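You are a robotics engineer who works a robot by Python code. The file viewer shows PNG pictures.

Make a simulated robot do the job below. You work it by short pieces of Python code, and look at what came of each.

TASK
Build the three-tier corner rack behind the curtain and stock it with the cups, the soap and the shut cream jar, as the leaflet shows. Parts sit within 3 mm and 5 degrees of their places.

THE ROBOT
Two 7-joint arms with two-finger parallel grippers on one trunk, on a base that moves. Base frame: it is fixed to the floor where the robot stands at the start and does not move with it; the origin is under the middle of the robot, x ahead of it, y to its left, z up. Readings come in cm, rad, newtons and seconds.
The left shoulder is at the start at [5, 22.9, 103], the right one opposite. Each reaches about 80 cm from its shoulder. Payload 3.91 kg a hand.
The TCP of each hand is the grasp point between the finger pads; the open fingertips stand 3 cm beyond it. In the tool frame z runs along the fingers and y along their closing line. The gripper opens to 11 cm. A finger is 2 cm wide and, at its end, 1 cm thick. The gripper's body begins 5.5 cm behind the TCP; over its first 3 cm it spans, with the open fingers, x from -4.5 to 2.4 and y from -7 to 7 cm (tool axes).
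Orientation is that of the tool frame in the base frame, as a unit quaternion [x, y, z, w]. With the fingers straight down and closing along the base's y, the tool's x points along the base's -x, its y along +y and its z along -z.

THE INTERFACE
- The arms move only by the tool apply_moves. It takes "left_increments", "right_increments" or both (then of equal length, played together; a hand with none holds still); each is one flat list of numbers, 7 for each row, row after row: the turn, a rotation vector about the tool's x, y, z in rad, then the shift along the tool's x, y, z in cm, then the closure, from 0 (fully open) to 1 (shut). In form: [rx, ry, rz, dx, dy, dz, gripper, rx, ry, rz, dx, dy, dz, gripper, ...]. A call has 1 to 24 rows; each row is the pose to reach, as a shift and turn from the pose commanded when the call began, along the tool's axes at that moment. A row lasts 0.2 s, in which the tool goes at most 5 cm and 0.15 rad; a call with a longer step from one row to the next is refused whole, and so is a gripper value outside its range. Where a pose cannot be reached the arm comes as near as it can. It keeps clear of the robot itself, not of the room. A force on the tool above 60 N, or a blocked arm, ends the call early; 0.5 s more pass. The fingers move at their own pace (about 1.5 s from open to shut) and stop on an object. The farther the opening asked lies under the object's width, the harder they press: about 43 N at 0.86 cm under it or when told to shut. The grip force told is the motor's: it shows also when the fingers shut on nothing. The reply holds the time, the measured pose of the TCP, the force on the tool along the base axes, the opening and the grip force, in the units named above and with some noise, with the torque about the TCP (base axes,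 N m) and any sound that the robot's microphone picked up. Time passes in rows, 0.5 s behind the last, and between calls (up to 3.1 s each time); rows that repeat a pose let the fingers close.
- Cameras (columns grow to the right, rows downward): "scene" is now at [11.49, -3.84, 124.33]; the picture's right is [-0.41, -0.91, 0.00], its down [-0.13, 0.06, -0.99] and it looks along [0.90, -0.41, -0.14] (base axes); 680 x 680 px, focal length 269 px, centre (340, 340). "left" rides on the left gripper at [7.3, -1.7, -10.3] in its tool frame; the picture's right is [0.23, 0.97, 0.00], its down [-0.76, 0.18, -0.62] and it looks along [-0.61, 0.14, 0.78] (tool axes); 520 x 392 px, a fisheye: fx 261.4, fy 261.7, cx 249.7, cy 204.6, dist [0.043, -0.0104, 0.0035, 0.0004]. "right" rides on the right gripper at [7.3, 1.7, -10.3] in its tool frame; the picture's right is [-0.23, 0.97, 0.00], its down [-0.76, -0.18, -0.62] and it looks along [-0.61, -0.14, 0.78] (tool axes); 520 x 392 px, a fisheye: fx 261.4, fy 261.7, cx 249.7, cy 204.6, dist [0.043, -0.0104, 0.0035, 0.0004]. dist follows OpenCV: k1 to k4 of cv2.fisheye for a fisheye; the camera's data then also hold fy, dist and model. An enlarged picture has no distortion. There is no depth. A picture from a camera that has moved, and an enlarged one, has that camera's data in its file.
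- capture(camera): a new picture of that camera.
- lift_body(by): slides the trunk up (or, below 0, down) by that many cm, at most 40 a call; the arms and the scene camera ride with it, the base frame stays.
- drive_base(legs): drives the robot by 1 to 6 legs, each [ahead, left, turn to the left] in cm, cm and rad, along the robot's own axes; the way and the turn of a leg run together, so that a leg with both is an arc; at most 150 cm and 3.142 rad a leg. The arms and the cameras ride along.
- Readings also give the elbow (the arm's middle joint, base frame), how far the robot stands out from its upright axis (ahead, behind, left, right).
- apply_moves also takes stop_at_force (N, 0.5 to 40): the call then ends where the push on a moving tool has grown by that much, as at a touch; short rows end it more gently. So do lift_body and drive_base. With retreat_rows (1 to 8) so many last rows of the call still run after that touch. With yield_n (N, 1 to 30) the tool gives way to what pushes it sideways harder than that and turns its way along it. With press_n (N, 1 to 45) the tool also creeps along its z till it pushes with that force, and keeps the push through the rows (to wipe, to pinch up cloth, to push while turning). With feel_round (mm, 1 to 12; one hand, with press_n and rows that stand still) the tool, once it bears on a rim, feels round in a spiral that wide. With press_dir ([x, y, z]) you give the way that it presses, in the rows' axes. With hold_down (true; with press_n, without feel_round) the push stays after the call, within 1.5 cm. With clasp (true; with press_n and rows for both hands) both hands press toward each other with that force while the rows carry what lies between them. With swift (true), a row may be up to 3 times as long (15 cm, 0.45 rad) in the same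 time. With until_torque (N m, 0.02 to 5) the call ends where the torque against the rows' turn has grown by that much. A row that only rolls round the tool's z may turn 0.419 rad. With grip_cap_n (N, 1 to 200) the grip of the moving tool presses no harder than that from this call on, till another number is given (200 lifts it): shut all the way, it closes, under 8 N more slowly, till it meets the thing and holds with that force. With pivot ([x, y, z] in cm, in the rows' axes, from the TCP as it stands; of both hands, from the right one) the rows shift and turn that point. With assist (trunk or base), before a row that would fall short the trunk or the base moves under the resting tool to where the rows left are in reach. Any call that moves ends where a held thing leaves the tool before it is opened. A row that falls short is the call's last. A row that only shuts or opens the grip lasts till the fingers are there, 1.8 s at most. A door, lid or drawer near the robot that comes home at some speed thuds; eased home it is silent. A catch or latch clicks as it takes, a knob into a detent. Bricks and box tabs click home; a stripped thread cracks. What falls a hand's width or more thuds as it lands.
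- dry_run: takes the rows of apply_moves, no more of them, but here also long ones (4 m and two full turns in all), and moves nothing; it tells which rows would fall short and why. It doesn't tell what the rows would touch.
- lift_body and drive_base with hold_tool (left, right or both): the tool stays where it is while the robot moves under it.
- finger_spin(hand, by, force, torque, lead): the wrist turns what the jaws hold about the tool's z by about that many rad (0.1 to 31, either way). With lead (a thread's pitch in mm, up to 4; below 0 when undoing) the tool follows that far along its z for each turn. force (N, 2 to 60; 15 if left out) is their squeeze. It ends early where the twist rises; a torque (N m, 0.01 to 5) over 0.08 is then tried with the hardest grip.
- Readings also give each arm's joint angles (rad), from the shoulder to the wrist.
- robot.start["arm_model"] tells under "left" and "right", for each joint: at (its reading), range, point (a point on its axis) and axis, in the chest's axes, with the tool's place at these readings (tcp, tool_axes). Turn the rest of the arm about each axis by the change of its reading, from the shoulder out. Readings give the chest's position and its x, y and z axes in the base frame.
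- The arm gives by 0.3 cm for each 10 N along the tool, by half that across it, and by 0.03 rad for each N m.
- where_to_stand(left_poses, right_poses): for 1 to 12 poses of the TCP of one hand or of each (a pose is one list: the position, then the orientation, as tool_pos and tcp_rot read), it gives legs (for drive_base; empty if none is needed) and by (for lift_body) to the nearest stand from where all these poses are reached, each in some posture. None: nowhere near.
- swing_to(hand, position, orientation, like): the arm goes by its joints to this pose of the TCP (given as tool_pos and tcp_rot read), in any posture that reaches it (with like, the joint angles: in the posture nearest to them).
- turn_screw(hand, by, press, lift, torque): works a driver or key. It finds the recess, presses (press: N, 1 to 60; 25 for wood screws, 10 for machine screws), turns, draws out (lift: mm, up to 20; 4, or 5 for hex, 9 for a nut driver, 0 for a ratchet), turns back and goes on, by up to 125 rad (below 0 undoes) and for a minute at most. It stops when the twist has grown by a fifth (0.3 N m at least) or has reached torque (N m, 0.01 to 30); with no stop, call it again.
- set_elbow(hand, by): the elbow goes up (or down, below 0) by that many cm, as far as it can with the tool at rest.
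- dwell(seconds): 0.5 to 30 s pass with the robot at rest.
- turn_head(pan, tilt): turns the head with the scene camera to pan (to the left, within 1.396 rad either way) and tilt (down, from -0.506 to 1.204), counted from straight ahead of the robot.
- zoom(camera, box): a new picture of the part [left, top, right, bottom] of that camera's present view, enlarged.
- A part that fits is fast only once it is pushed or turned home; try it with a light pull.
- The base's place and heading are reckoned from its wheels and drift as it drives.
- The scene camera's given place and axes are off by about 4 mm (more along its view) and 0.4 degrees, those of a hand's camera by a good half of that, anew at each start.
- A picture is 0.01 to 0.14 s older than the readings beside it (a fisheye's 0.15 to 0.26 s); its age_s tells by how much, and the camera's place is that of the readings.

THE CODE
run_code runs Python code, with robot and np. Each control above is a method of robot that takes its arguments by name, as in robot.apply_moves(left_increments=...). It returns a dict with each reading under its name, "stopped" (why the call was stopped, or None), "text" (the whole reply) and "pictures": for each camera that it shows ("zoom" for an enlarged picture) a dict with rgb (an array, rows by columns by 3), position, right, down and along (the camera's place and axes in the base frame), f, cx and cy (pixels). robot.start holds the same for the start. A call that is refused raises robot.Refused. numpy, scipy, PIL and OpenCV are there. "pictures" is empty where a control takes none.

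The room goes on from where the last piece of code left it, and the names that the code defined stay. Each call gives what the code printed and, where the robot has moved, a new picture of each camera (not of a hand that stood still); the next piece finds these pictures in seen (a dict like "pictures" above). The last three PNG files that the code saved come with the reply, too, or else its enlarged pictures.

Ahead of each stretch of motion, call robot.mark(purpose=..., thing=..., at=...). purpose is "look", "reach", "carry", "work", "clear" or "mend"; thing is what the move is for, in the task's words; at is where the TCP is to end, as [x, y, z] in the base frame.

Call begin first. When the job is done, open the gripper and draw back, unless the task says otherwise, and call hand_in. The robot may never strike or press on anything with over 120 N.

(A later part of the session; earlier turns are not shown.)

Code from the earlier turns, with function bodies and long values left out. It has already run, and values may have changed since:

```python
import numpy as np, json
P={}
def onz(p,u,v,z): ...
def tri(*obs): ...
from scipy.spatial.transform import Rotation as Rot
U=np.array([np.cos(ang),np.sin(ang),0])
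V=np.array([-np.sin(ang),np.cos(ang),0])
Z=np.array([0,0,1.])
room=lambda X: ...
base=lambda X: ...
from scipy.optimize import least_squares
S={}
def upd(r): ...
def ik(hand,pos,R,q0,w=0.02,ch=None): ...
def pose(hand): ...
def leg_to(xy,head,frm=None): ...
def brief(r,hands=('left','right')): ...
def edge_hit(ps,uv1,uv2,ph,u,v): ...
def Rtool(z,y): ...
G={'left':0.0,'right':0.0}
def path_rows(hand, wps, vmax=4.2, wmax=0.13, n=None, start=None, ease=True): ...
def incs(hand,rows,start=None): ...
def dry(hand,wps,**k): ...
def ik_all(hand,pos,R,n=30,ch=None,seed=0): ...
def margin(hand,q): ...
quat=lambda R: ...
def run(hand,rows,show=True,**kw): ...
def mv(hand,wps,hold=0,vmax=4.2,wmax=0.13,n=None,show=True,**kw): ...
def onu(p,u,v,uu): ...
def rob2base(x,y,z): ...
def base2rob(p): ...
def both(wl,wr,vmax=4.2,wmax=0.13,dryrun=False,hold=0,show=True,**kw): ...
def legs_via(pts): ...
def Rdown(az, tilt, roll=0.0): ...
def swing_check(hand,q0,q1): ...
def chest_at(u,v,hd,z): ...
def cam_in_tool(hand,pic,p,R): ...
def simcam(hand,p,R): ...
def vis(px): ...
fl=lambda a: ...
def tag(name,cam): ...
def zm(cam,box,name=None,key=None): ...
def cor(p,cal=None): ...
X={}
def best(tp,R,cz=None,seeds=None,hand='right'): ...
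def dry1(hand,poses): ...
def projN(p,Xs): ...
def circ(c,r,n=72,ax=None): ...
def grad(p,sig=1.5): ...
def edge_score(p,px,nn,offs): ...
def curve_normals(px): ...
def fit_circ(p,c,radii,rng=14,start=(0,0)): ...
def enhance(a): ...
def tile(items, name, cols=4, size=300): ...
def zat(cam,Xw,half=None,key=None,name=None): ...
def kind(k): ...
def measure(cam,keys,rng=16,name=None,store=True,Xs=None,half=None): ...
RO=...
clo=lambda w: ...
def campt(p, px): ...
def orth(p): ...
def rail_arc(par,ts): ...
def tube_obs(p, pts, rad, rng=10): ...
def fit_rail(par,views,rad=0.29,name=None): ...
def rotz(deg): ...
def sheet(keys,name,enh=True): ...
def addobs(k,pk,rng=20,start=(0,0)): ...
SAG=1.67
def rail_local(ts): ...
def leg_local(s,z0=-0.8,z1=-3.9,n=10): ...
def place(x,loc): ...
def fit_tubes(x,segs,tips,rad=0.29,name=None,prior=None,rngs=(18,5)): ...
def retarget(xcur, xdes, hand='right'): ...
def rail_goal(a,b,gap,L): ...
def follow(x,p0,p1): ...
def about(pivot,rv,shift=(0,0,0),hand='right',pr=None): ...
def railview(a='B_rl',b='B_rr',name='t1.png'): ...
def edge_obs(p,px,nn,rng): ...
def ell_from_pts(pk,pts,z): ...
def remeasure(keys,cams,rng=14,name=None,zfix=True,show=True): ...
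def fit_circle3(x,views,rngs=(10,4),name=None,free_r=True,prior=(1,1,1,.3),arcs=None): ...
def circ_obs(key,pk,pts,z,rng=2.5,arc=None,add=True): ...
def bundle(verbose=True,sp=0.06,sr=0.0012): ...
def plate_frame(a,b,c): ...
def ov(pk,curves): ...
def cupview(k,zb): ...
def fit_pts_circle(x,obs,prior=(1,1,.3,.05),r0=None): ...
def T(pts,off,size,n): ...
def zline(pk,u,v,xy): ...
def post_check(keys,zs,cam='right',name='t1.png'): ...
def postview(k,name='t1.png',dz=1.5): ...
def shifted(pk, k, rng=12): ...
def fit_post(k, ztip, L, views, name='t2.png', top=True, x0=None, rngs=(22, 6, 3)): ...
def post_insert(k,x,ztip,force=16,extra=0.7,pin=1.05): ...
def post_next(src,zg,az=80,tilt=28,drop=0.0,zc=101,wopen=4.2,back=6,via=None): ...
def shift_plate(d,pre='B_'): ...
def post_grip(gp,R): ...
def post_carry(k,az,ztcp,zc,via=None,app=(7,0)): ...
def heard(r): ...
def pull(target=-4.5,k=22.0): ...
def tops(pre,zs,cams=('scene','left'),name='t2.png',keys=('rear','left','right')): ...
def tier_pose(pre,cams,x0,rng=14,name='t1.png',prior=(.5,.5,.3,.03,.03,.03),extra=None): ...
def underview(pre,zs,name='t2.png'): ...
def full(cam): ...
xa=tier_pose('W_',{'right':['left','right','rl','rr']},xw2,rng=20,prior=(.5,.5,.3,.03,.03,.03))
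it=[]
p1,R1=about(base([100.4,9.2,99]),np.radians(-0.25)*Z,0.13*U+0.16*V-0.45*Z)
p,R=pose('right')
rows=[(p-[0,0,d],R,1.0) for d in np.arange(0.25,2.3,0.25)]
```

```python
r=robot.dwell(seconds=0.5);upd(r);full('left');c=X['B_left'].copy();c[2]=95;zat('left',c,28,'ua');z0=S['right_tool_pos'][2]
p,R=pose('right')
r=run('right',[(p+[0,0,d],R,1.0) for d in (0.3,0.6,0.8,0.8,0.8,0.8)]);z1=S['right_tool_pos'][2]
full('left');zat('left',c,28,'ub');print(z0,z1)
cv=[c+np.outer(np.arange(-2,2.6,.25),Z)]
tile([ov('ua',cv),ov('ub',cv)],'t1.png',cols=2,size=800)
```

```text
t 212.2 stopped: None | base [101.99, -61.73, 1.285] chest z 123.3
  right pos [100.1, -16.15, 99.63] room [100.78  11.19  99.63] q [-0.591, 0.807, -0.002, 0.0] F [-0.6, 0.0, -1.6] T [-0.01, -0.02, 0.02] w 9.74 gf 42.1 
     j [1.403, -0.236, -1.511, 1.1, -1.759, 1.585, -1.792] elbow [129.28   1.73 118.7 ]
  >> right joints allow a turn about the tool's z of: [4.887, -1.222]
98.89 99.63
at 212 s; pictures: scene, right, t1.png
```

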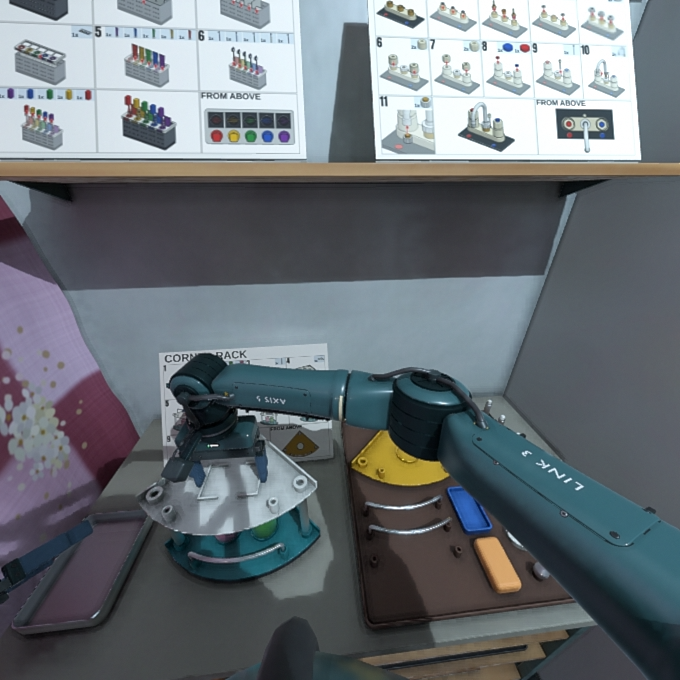

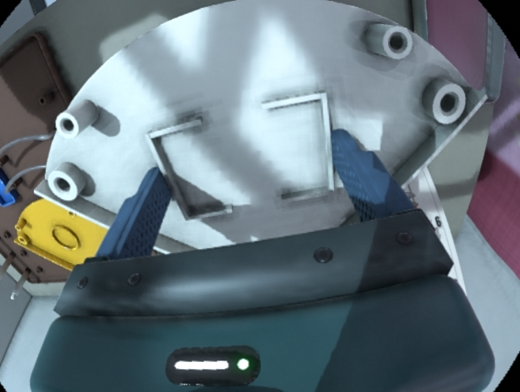

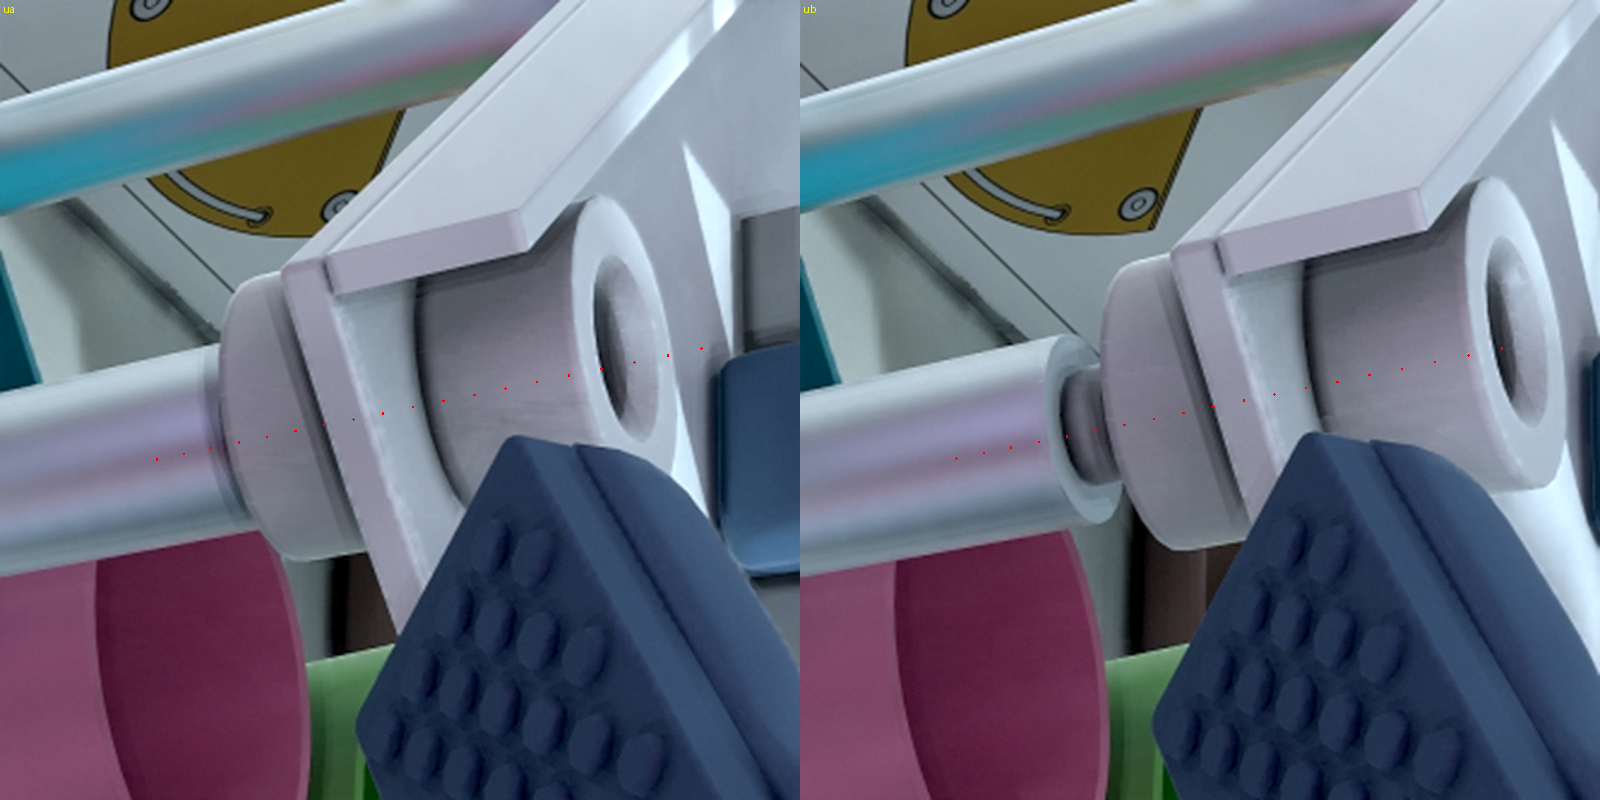

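```python
p,R=pose('right')
r=run('right',[(p-[0,0,d],R,1.0) for d in (0.3,0.55,0.8,1.05,1.3,1.55)],stop_at_force=12)
p,R=pose('right')
robot.mark(purpose="clear", thing="white tier", at=fl(p+[0,0,6]))
rows=[(p+[0,0,0.12],R,0.0)];G['right']=0.0
rows+=path_rows('right',[(p+[0,0,5.5],R,0.0)],vmax=3,ease=False,start=rows[-1][:2])
Rrail=Rdown(180-1.2,0);gp=base([133.3,5.25,86.3])
rows+=path_rows('right',[(base([116,8,104.5]),Rdown(230,0),clo(7)),(gp+[0,0,12]-3*U,Rrail,clo(3.4)),(gp+[0,0,7.5],Rrail,clo(3.2))],start=rows[-1][:2]);rows+=[rows[-1]]
t=robot.dry_run(right_increments=incs('right',rows[:24]))['text'];print(len(rows),t)
if 'every row' in t:
    robot.mark(purpose="reach", thing="rail", at=fl(gp));r=run('right',rows)
```

```text
t 214.0 stopped: stopped in row 6 (right hand): the force on the tool changed by as much as was asked; the commanded pose now lies on the row's line, as far along as the tool got | base [101.98, -61.73, 1.285] chest z 123.28
  right pos [100.08, -16.02, 98.95] room [100.72  11.31  98.95] q [-0.591, 0.807, 0.0, 0.001] F [0.7, -0.7, 0.7] T [0.12, 0.01, 0.03] w 9.74 gf 42.1 
     j [1.396, -0.236, -1.522, 1.096, -1.765, 1.571, -1.794] elbow [129.16   1.74 118.26]
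  >> right joints allow a turn about the tool's z of: [4.887, -1.222]
  >> stopped in row 6 (right hand): the force on the tool changed by as much as was asked; the commanded pose now lies on the row's line, as far along as the tool got
19 every row is in reach
t 218.0 stopped: None | base [101.99, -61.73, 1.285] chest z 123.25
  right pos [129.92, -30.52, 93.73] room [133.35   5.31  93.73] q [0.145, 0.989, 0.001, 0.002] F [-0.4, -0.7, 1.2] T [0.0, -0.01, 0.03] w 3.32 gf 0.1 
     j [1.154, 0.853, -1.445, 2.065, -1.904, 1.531, -0.365] elbow [160.03  -8.04 114.73]
  >> right joints allow a turn about the tool's z of: [3.665, -2.618]
at 218 s; pictures: scene, right
```

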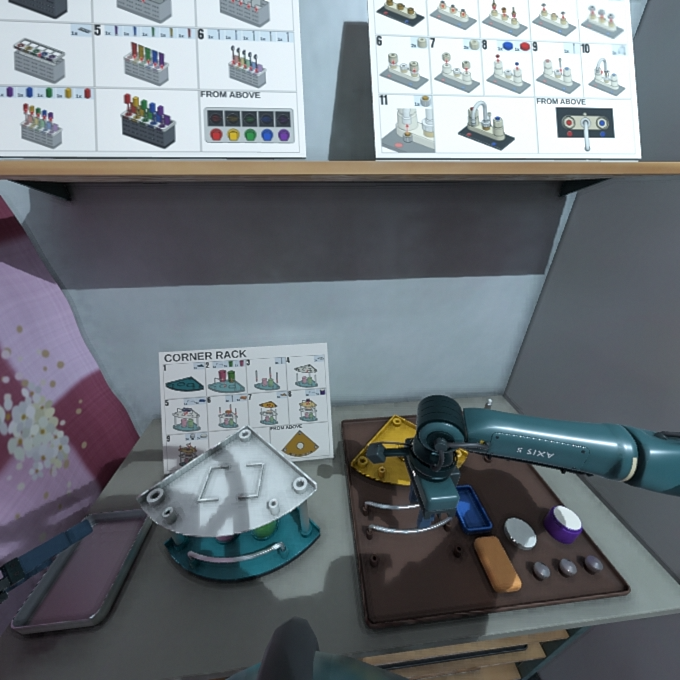

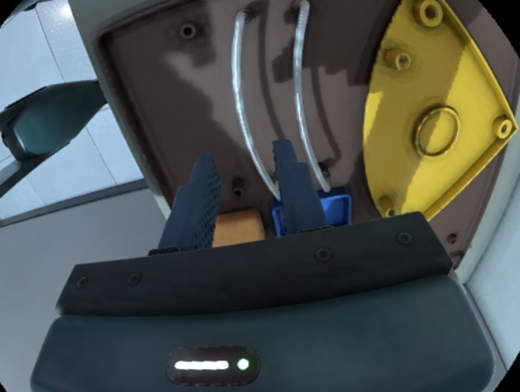

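```python
LOC={'rear':(0,12.045,0),'left':(-12.05,0,0),'right':(12.05,0,0),'rl':(-8.08,-3.615,1.02),'rr':(8.08,-3.615,1.02)}
xW=tier_pose('W_',{'scene':['left','right','rear','rl','rr']},np.array([100.45,9.2,97.05,0,0,np.radians(-1.5)]),prior=(.5,.5,.03,.002,.002,.03))
def set_tier(pre,x):
    for k,l in LOC.items(): X[pre+k]=place(x,l)[0]
set_tier('M_',xW)
xY=tier_pose('Y_',{'right':['left','rear','rl'],'scene':['left','rl']},np.array([138.65,22.2,83.1,0,0,np.radians(-1.3)]),rng=22,prior=(.5,.5,.3,.002,.002,.03),name='t2.png')
zm('right',[215,0,325,110],None,'zr2a');zm('right',[200,90,320,210],None,'zr2b')
pr2=fit_rail([133.25,6.85,np.radians(-1.3),84.83,1.67],[(P['zr_s'],-.85,.85),(P['zr_r'],-.85,.85),(P['zr2a'],-.85,0.2),(P['zr2b'],-0.2,.85)],name='t3.png')
print(room(rail_arc(pr2,np.array([0.]))[0]))
```

```text
tier [100.42   9.26  97.05] [-0.   -0.   -1.76] cost 0.1 [array([88.38,  9.63, 97.05]), array([112.47,   8.89,  97.05]), array([100.79,  21.3 ,  97.05])]
tier [138.66  22.17  82.87] [-0.01  0.01 -1.32] cost 3.8 [array([126.61,  22.45,  82.87]), array([150.7 ,  21.89,  82.86]), array([138.93,  34.21,  82.86])]
rail [133.25   6.64] -1.7283893002552488 [84.63  1.45] rms px 2.4040773806935642
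[133.21   5.19  84.63]
at 218 s; pictures: t1.png, t2.png, t3.png
```

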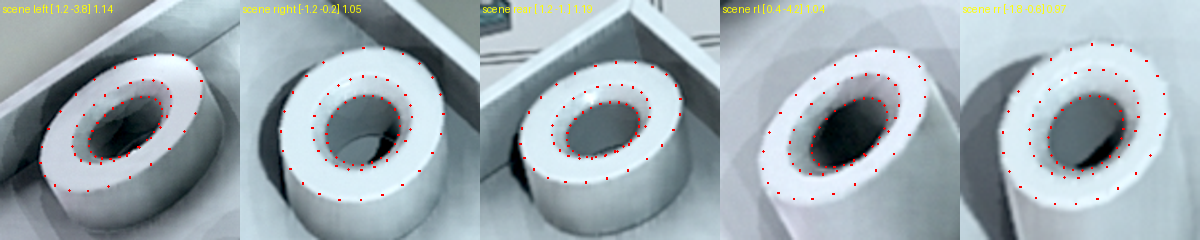

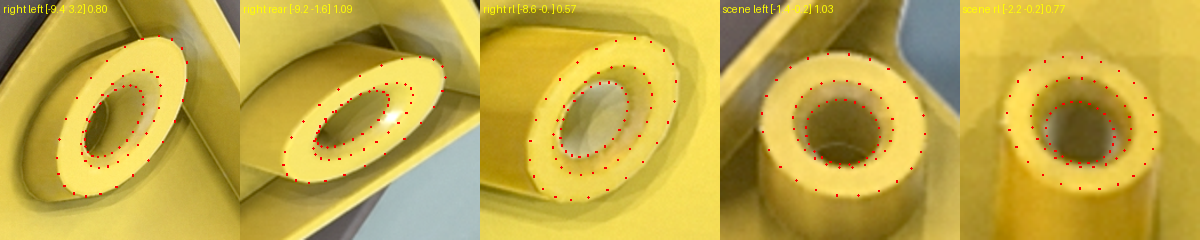

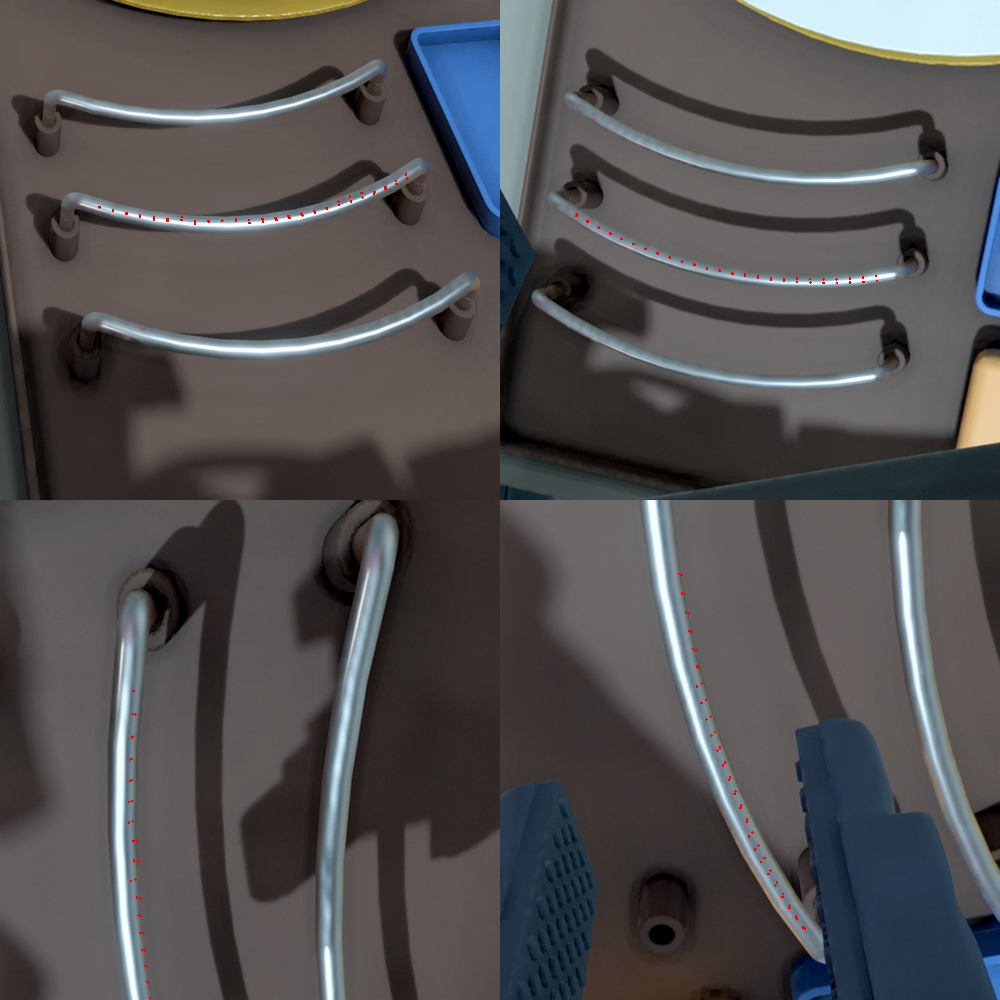

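```python
set_tier('Y_',xY)
pts=[onz(cor(P['zr2a']),u*1.04,v*1.04,84.83) for u,v in [(131,125),(123,210),(122,330),(131,480)]]+[onz(cor(P['zr2b']),u*1.04,v*1.04,84.83) for u,v in [(155,20),(176,130),(215,260),(262,365),(310,440)]]
A=np.array([room(q)[:2] for q in pts]);print(A)
def arcres(x):
    c=np.array([room(q)[:2] for q in rail_arc([133.25,x[0],x[1],84.83,x[2]],np.linspace(-1,1,400))]);return [np.min(np.linalg.norm(c-a,axis=1))*np.sign(a[1]-np.interp(a[0],c[:,0],c[:,1])) for a in A]
s=least_squares(arcres,[6.7,-0.02,1.67],diff_step=1e-3);print(s.x[0],np.degrees(s.x[1]),s.x[2],s.fun)
for k,(u,v) in {'H2L':(152,101)}.items(): print(k,room(onz(cor(P['zr2a']),u*1.04,v*1.04,82.2)))
for k in('H2L','H2R','H3L','H3R'): print(k,room(tri(*[(cor(P[n]),u,v) for n,u,v in RO[k]])[0]))
```

```text
[[125.42   6.67]
 [126.58   6.18]
 [128.5    5.61]
 [131.43   4.97]
 [130.5    5.15]
 [132.5    5.  ]
 [135.33   5.07]
 [138.08   5.48]
 [140.41   6.15]]
6.6504466234779285 -0.7610949401799977 1.7099954227916665 [ 0.01  0.01  0.03 -0.08 -0.02  0.03  0.05  0.01 -0.03]
H2L [125.08   7.11  82.2 ]
H2L [125.08   7.12  82.16]
H2R [141.34   6.85  82.  ]
H3L [125.2   11.67  82.13]
H3R [141.51  11.41  81.85]
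at 218 s; pictures: none, as the robot has not moved
```

```python
def rail_fetch(bar,yaw,pre,lean=5.0):
    Rg=Rot.from_rotvec(np.radians(lean)*U).as_matrix()@Rdown(180+yaw,0);gp=base(bar)-1.47*Rg[:,2]
    rows=path_rows('right',[(gp,Rg,clo(2.2))],vmax=2.8);rows+=[rows[-1],(gp,Rg,1.0)]
    r=run('right',rows,grip_cap_n=200);return gp,Rg
gp,Rg=rail_fetch([133.2,4.96,84.8],-0.9,'M_')
zm('right',[200,0,310,110],'z1.png','zg1')
```

```text
t 220.2 stopped: None | base [101.99, -61.72, 1.285] chest z 123.25
  right pos [129.59, -30.97, 86.56] room [133.15   4.79  86.56] q [0.136, 0.99, 0.045, 0.006] F [1.8, 3.6, 0.9] T [0.02, -0.06, 0.46] w 0.44 gf 43.4 
     j [1.014, 0.836, -1.536, 2.016, -2.161, 1.363, -0.353] elbow [160.09  -9.23 111.46]
  >> right joints allow a turn about the tool's z of: [4.014, -2.793]
at 220 s; pictures: scene, right, z1.png
```

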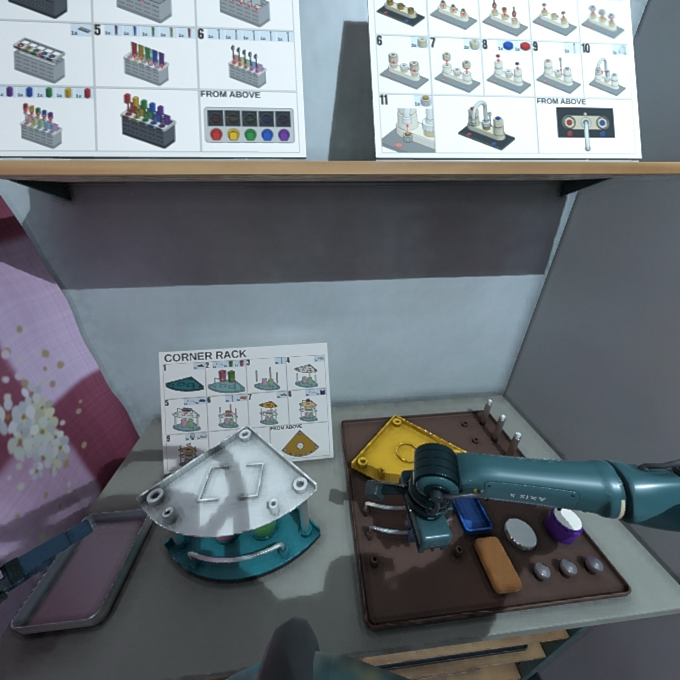

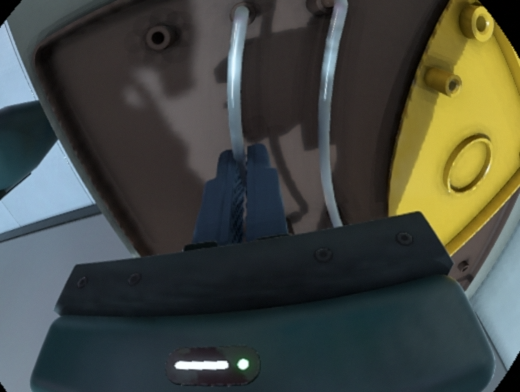

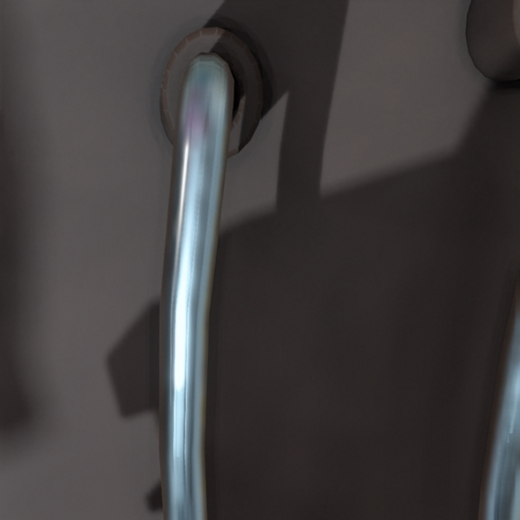

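```python
def run(hand,rows,show=True,start=None,**kw):
    out=None;st=start if start is not None else pose(hand)
    for i in range(0,len(rows),24):
        ch=rows[i:i+24]
        out=robot.apply_moves(**{hand+'_increments':incs(hand,ch,st)},**kw); upd(out)
        G[hand]=ch[-1][2];st=ch[-1][:2]
        if out['stopped']: break
    if show: brief(out,[hand])
    return out
def chk(rows,start=None):
    idx=np.linspace(0,len(rows)-1,min(24,len(rows))).astype(int)
    t=robot.dry_run(right_increments=incs('right',[rows[i] for i in idx],start))['text'];print(len(rows),t);return 'every row' in t
def rail_carry(pre,Rg,inh,dyaw=2.0):
    p,R=pose('right');a,b=X[pre+'rl'],X[pre+'rr'];xd=rail_goal(a,b,1.1,4.45)
    Rt=Rdown(180+np.degrees(xd[5])+dyaw,0);hov=place(xd,[0,-SAG,inh])[0]
    robot.mark(purpose="carry", thing="rail", at=fl(hov-[0,0,3.2]))
    R1=rotz(1.6)@Rg;up=-Rg[:,2]
    rows=[(p+up*d,R1,1.0) for d in (0.3,1.2,2.6)]
    m1=p+up*3;m1[2]=hov[2]-2;m1=m1-2*U
    rows+=path_rows('right',[(m1,R1,1.0),(hov+[0,0,1.6]+21*U,Rt,1.0),(hov+[0,0,1.2]+4*U,Rt,1.0),(hov,Rt,1.0)],start=rows[-1][:2]);rows+=[rows[-1]]*2
    if chk(rows,(p,Rg)): run('right',rows,start=(p,Rg))
    return xd
xd=rail_carry('M_',Rg,1.7)
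def railshots(pre):
    for c in('left','right','scene'):full(c)
    a,b=X[pre+'rl'],X[pre+'rr']
    zat('left',a+[0,0,2.5],43,'zl1');zat('left',b+[0,0,2.5],30,'zl2');zat('right',a+[0,0,2],43,'zr1');zat('scene',b+[0,0,2],26,'zs2');zat('scene',a+[0,0,2],30,'zs1');zm('right',[190,60,310,180],None,'zr3')
    va=[a+np.outer(np.arange(0,5.6,.5),Z),circ(a,.71,16)];vb=[b+np.outer(np.arange(0,5.6,.5),Z),circ(b,.71,16)]
    tile([ov('zl1',va),ov('zl2',vb),ov('zr1',va),ov('zs1',va),ov('zs2',vb),ov('zr3',[])],'t1.png',cols=3,size=520)
railshots('M_')
```

```text
18 every row is in reach
t 223.9 stopped: None | base [101.99, -61.73, 1.285] chest z 123.55
  right pos [97.53, -22.91, 105.14] room [100.11   3.99 105.14] q [0.133, 0.991, -0.001, -0.003] F [-0.1, 0.4, -0.2] T [0.0, 0.0, 0.0] w 0.43 gf 42.5 
     j [1.484, -0.204, -1.464, 1.403, -1.674, 1.674, 0.007] elbow [130.28   2.14 121.18]
  >> right joints allow a turn about the tool's z of: [2.967, -2.967]
at 224 s; pictures: scene, right, t1.png
```

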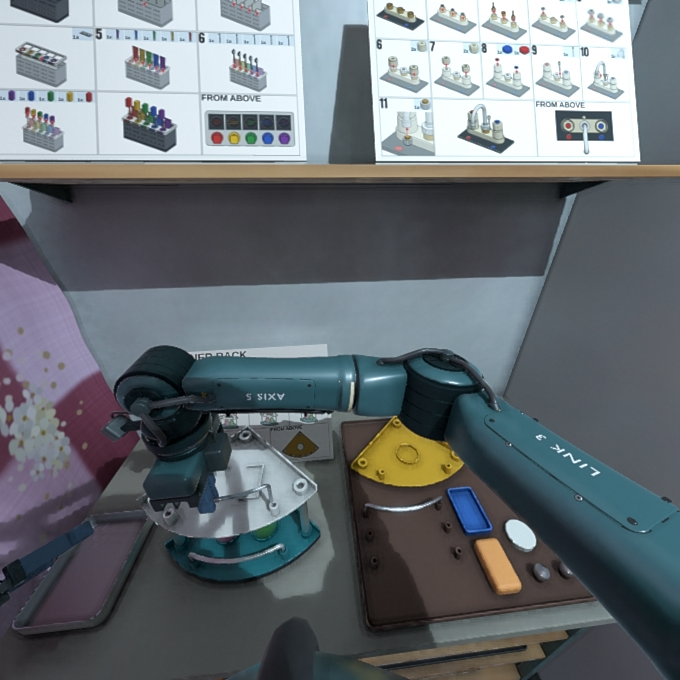

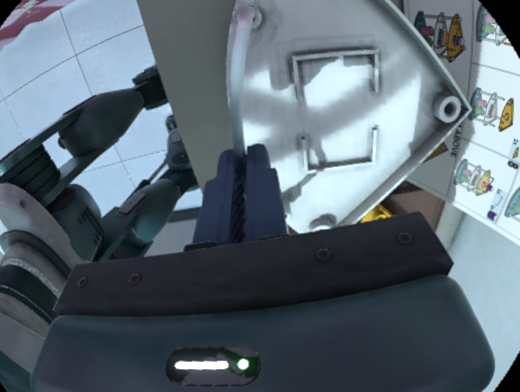

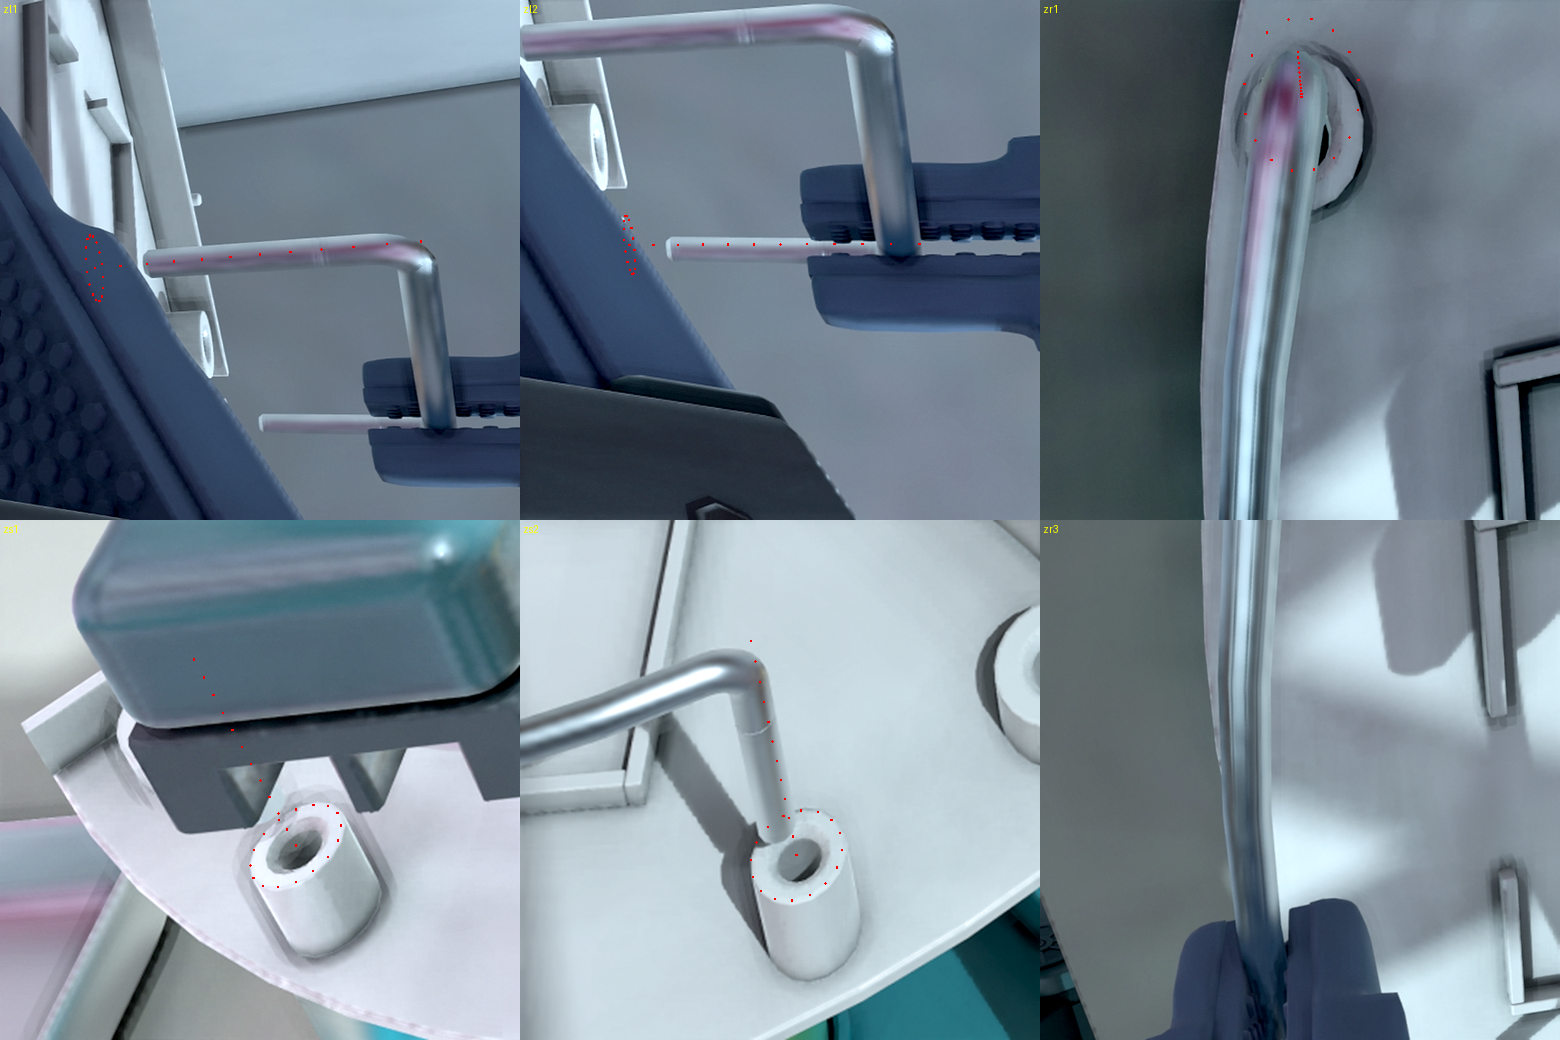

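```python
k=680/520
print('boss pred',projN(cor(P['zl2']),X['M_right']),projN(cor(P['zl1']),X['M_right']))
print(shifted('zs2','M_rr',8),shifted('zs1','M_rl',8))
full('left');zat('left',X['M_right'],20,'zl3');zat('left',X['M_left'],30,'zl4')
tile([ov('zl3',[circ(X['M_right'],1.19,24)]),ov('zl4',[circ(X['M_left'],1.19,24)])],'t2.png',cols=2,size=520)
for nm,a,b,s in(('Ltip',('zl1',147,263),('zs1s',279*k,298*k),'M_rl'),('Rtip',('zl2',148,249),('zs2s',254*k,311*k),'M_rr'),('Rseam',('zl2',148+148,246.5),('zs2s',235*k,205*k),'M_rr')):
    x,e=tri((cor(P[a[0]]),*a[1:]),(cor(P[b[0]]),*b[1:]));print(nm,room(x-X[s]),e)
```

```text
boss pred [[ 81.69 143.69]] [[208.79 341.71]]
(array([2.6, 0.6]), np.float64(0.6375615013250027)) (array([ 1.8, -0.2]), np.float64(0.7184060646937058))
Ltip [ 0.   -0.03  0.99] [0.05, 0.05]
Rtip [-0.26 -0.13  0.85] [0.04, 0.04]
Rseam [-0.19 -0.11  3.67] [0.02, 0.02]
at 224 s; pictures: t2.png
```

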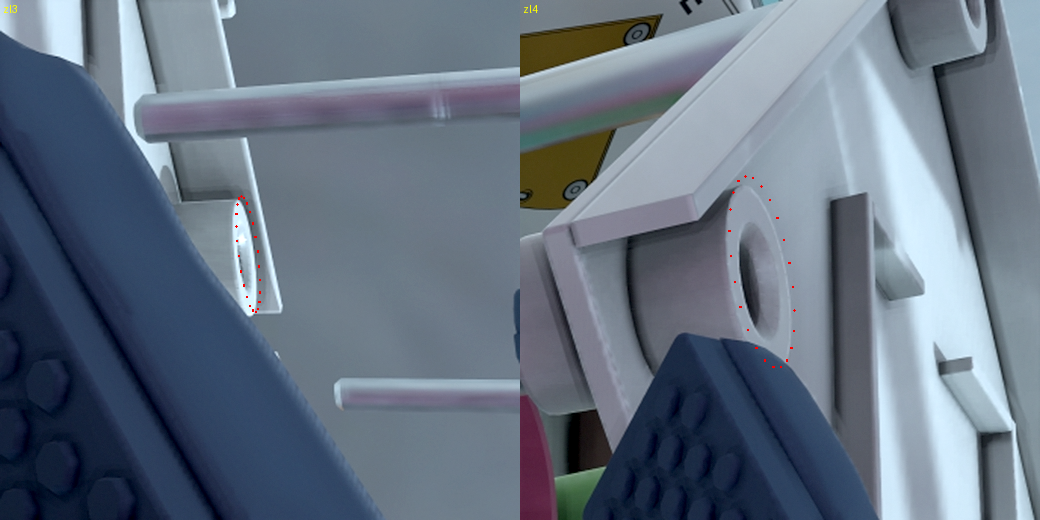

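```python
def rail_insert(pre,d,yaw,roll,gap,lean=0.0):
    p,R=pose('right');mid=(X[pre+'rl']+X[pre+'rr'])/2+gap*Z
    p1,R1=about(mid,np.radians(yaw)*Z+np.radians(roll)*V+np.radians(lean)*U,base([d[0],d[1],0.3-gap]))
    rows=[((p+p1)/2,R1,1.0),(p1,R1,1.0),(p1,R1,1.0)]+[(p1-[0,0,t],R1,1.0) for t in np.r_[0.2,0.4,0.6,np.arange(0.9,3.1,0.3)]]
    robot.mark(purpose="work", thing="rail", at=fl(p1-[0,0,2.45]));print('seat at',round(p1[2]-2.45,2))
    return run('right',rows,stop_at_force=7)
r=rail_insert('M_',(0.15,0.0),0.45,-0.5,0.96)
railshots('M_')
```

```text
seat at 102.03
t 227.6 stopped: stopped in row 14 (right hand): the force on the tool changed by as much as was asked; the commanded pose now lies on the row's line, as far along as the tool got | base [101.99, -61.72, 1.285] chest z 123.55
  right pos [97.67, -22.92, 101.78] room [100.24   4.01 101.78] q [0.129, 0.992, -0.003, 0.002] F [-0.2, -1.2, 3.0] T [-0.05, -0.03, 0.04] w 0.43 gf 43.1 
     j [1.435, -0.199, -1.522, 1.4, -1.71, 1.627, -0.007] elbow [130.44   2.24 119.24]
  >> right joints allow a turn about the tool's z of: [3.142, -2.967]
  >> stopped in row 14 (right hand): the force on the tool changed by as much as was asked; the commanded pose now lies on the row's line, as far along as the tool got
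at 228 s; pictures: scene, right, t1.png
```

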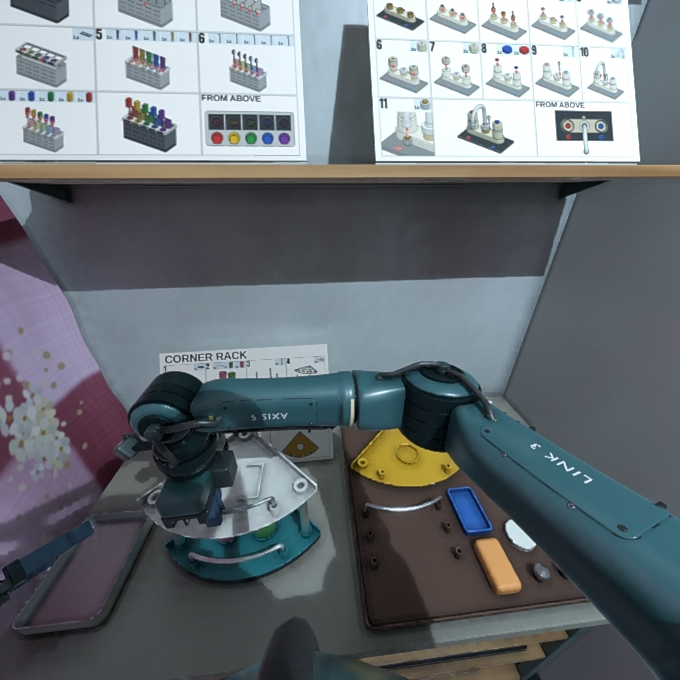

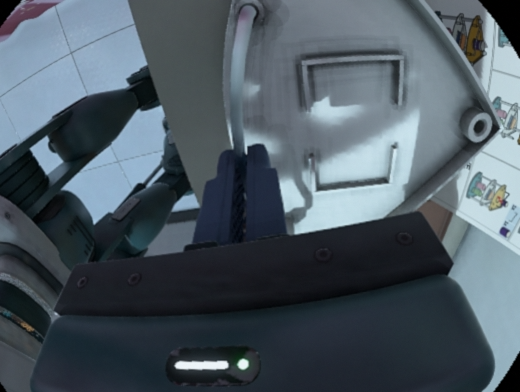

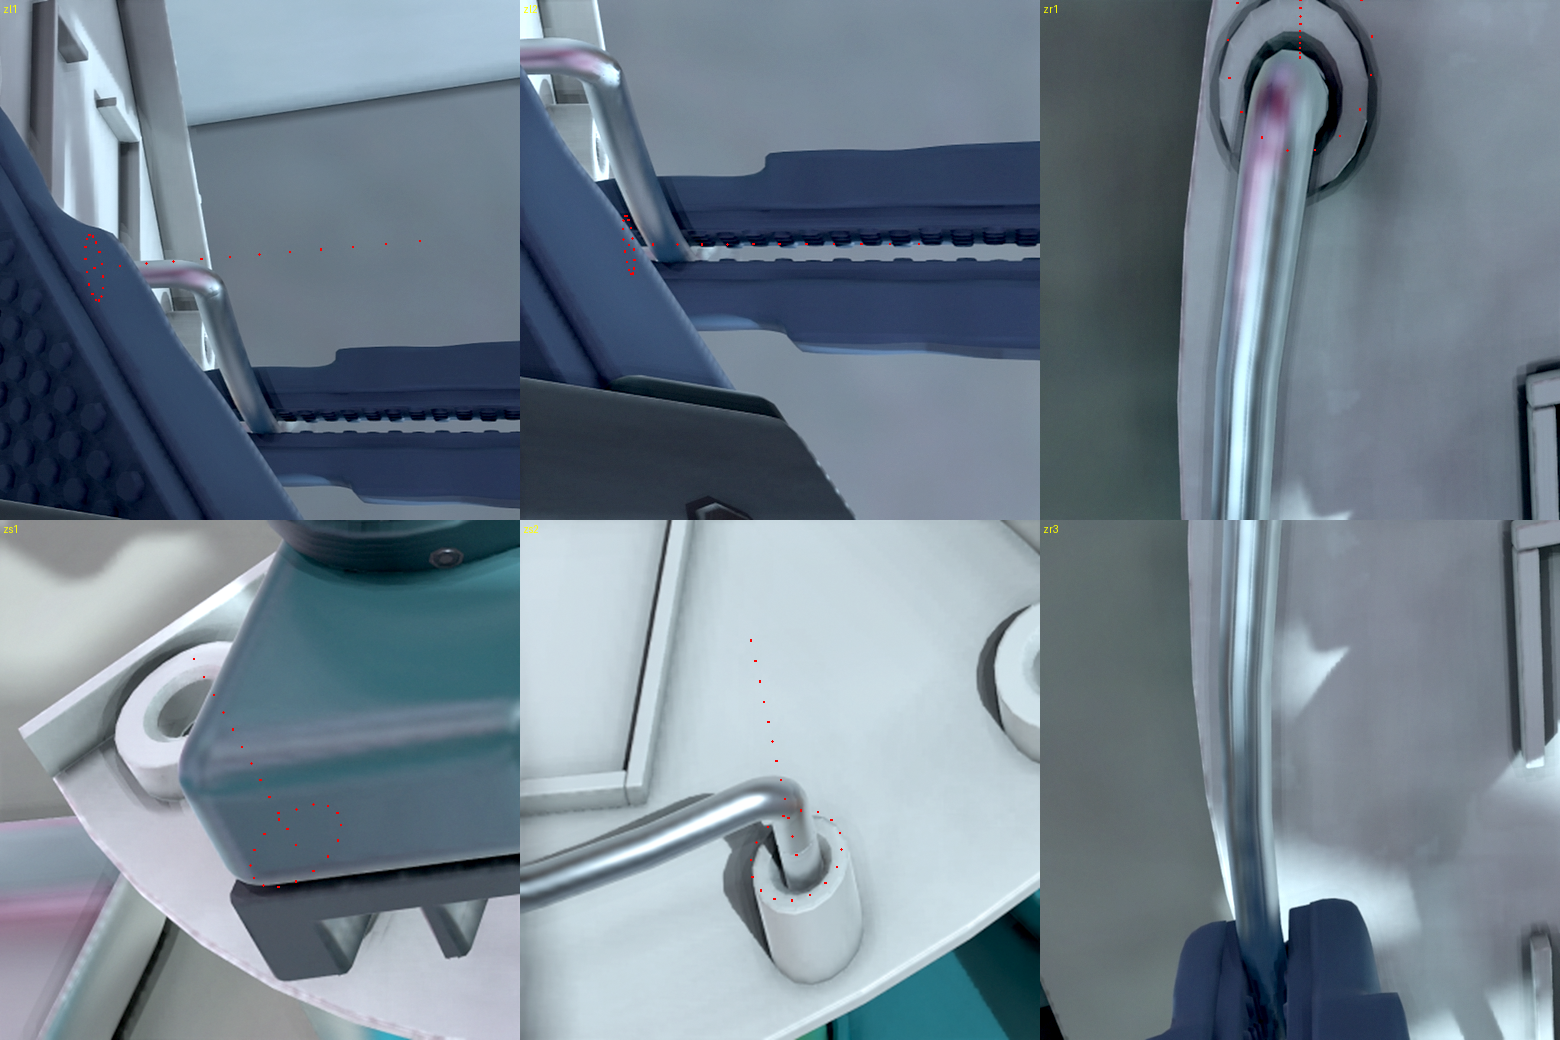

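```python
p,R=pose('right')
robot.mark(purpose="clear", thing="rail", at=fl(p+[0,0,6]))
rows=[(p+[0,0,0.2],R,1.0),(p+[0,0,0.4],R,1.0),(p+[0,0,0.4],R,clo(3))];G['right']=clo(3)
rows+=path_rows('right',[(p+[0,0,5.0],R,clo(3))],vmax=3,ease=False,start=rows[-1][:2])
Rd=Rdown(90,0);pre=base([147,10.5,91])
rows+=path_rows('right',[(base([122,6,106]),Rdown(145,0),clo(6)),(pre+[0,0,4]-3*U,Rd,clo(8)),(pre,Rd,clo(8))],start=rows[-1][:2]);rows+=[rows[-1]]
if chk(rows):
    robot.mark(purpose="reach", thing="soap dish", at=fl(base([147,10.5,83.7])));r=run('right',rows)
xW2=tier_pose('W_',{'scene':['left','right','rear']},xW,prior=(.5,.5,.03,.03,.002,.03))
full('left');zat('left',X['M_rear'],25,'zl3');zat('left',X['M_left'],30,'zl4');zat('scene',X['M_rr'],26,'zs2');zat('scene',X['M_rl'],26,'zs1')
tile([ov('zl3',[circ(X['M_rear'],1.19,24)]),ov('zl4',[circ(X['M_left'],1.19,24)]),ov('zs1',[circ(X['M_rl'],.71,24)]),ov('zs2',[circ(X['M_rr'],.71,24)])],'t2.png',cols=4,size=420)
```

```text
22 every row is in reach
t 232.7 stopped: None | base [101.99, -61.73, 1.285] chest z 123.55
  right pos [144.67, -29.32, 91.1] room [147.24  10.41  91.1 ] q [0.797, 0.604, 0.003, -0.001] F [0.4, -0.4, 0.0] T [0.01, 0.0, 0.01] w 8.0 gf 0.1 
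     j [1.126, 1.082, -1.433, 1.784, -1.836, 1.361, 0.703] elbow [164.47 -13.37 116.64]
  >> right joints allow a turn about the tool's z of: [2.269, -3.665]
tier [100.46   9.31  97.05] [-0.08 -0.   -1.57] cost 0.0 [array([88.41,  9.64, 97.05]), array([112.5 ,   8.98,  97.05]), array([100.79,  21.35,  97.03])]
at 233 s; pictures: scene, right, t1.png, t2.png
```

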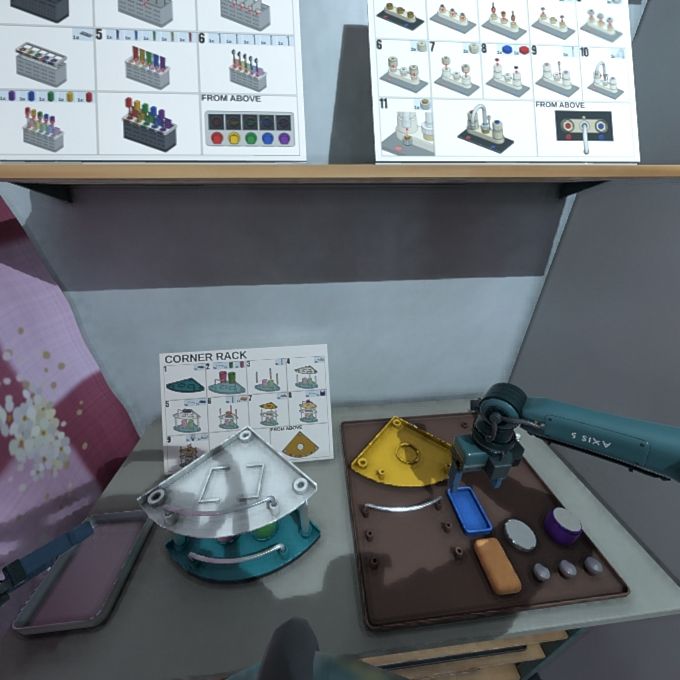

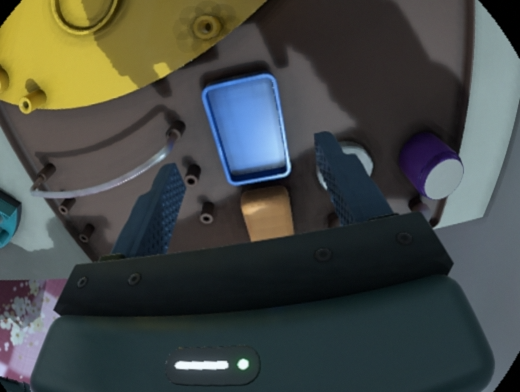

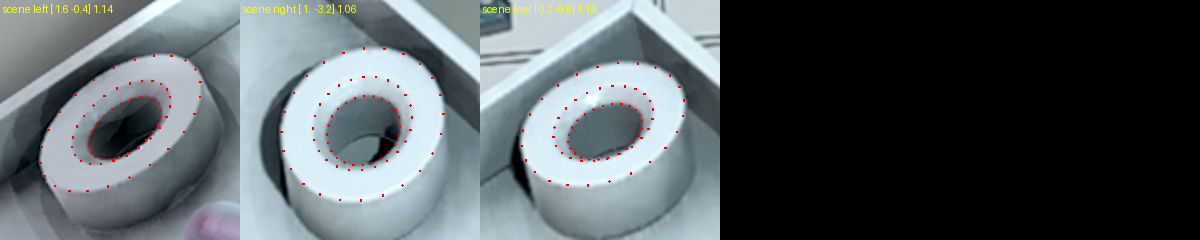

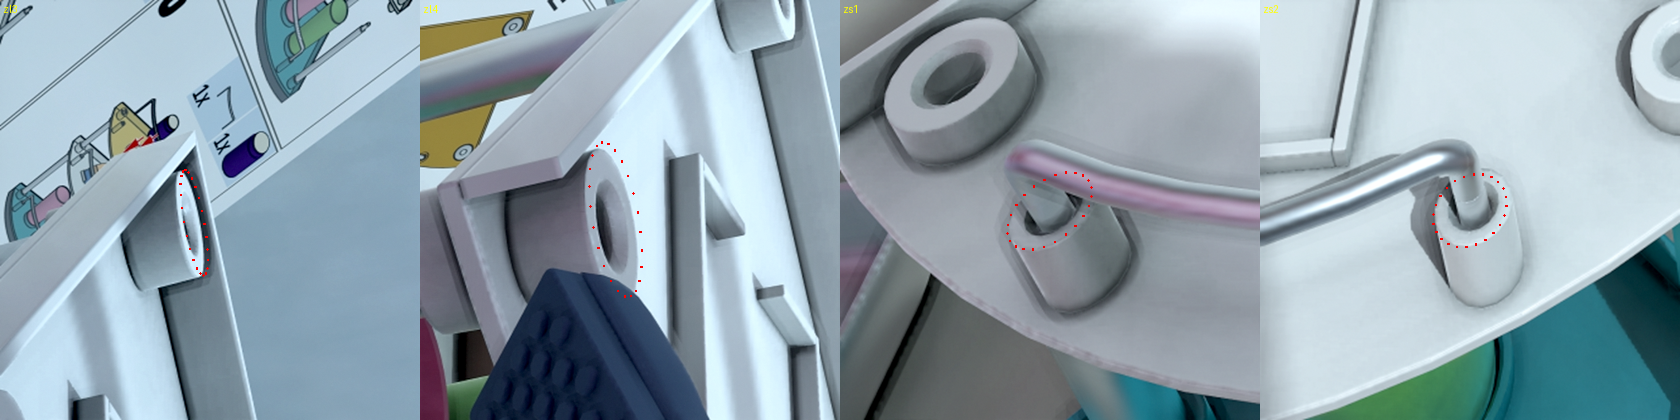

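```python
set_tier('M_',np.r_[xW2[:3],0,0,xW2[5]])
full('right');zm('right',[185,65,315,195],'z1.png','zd_r2');zm('right',[215,165,315,265],None,'zso_r2')
sheet(['zd_r','zd_s'],'z2.png');sheet(['zso_r','zso_r2'],'z3.png')
```

```text
at 233 s; pictures: z1.png, z2.png, z3.png
```

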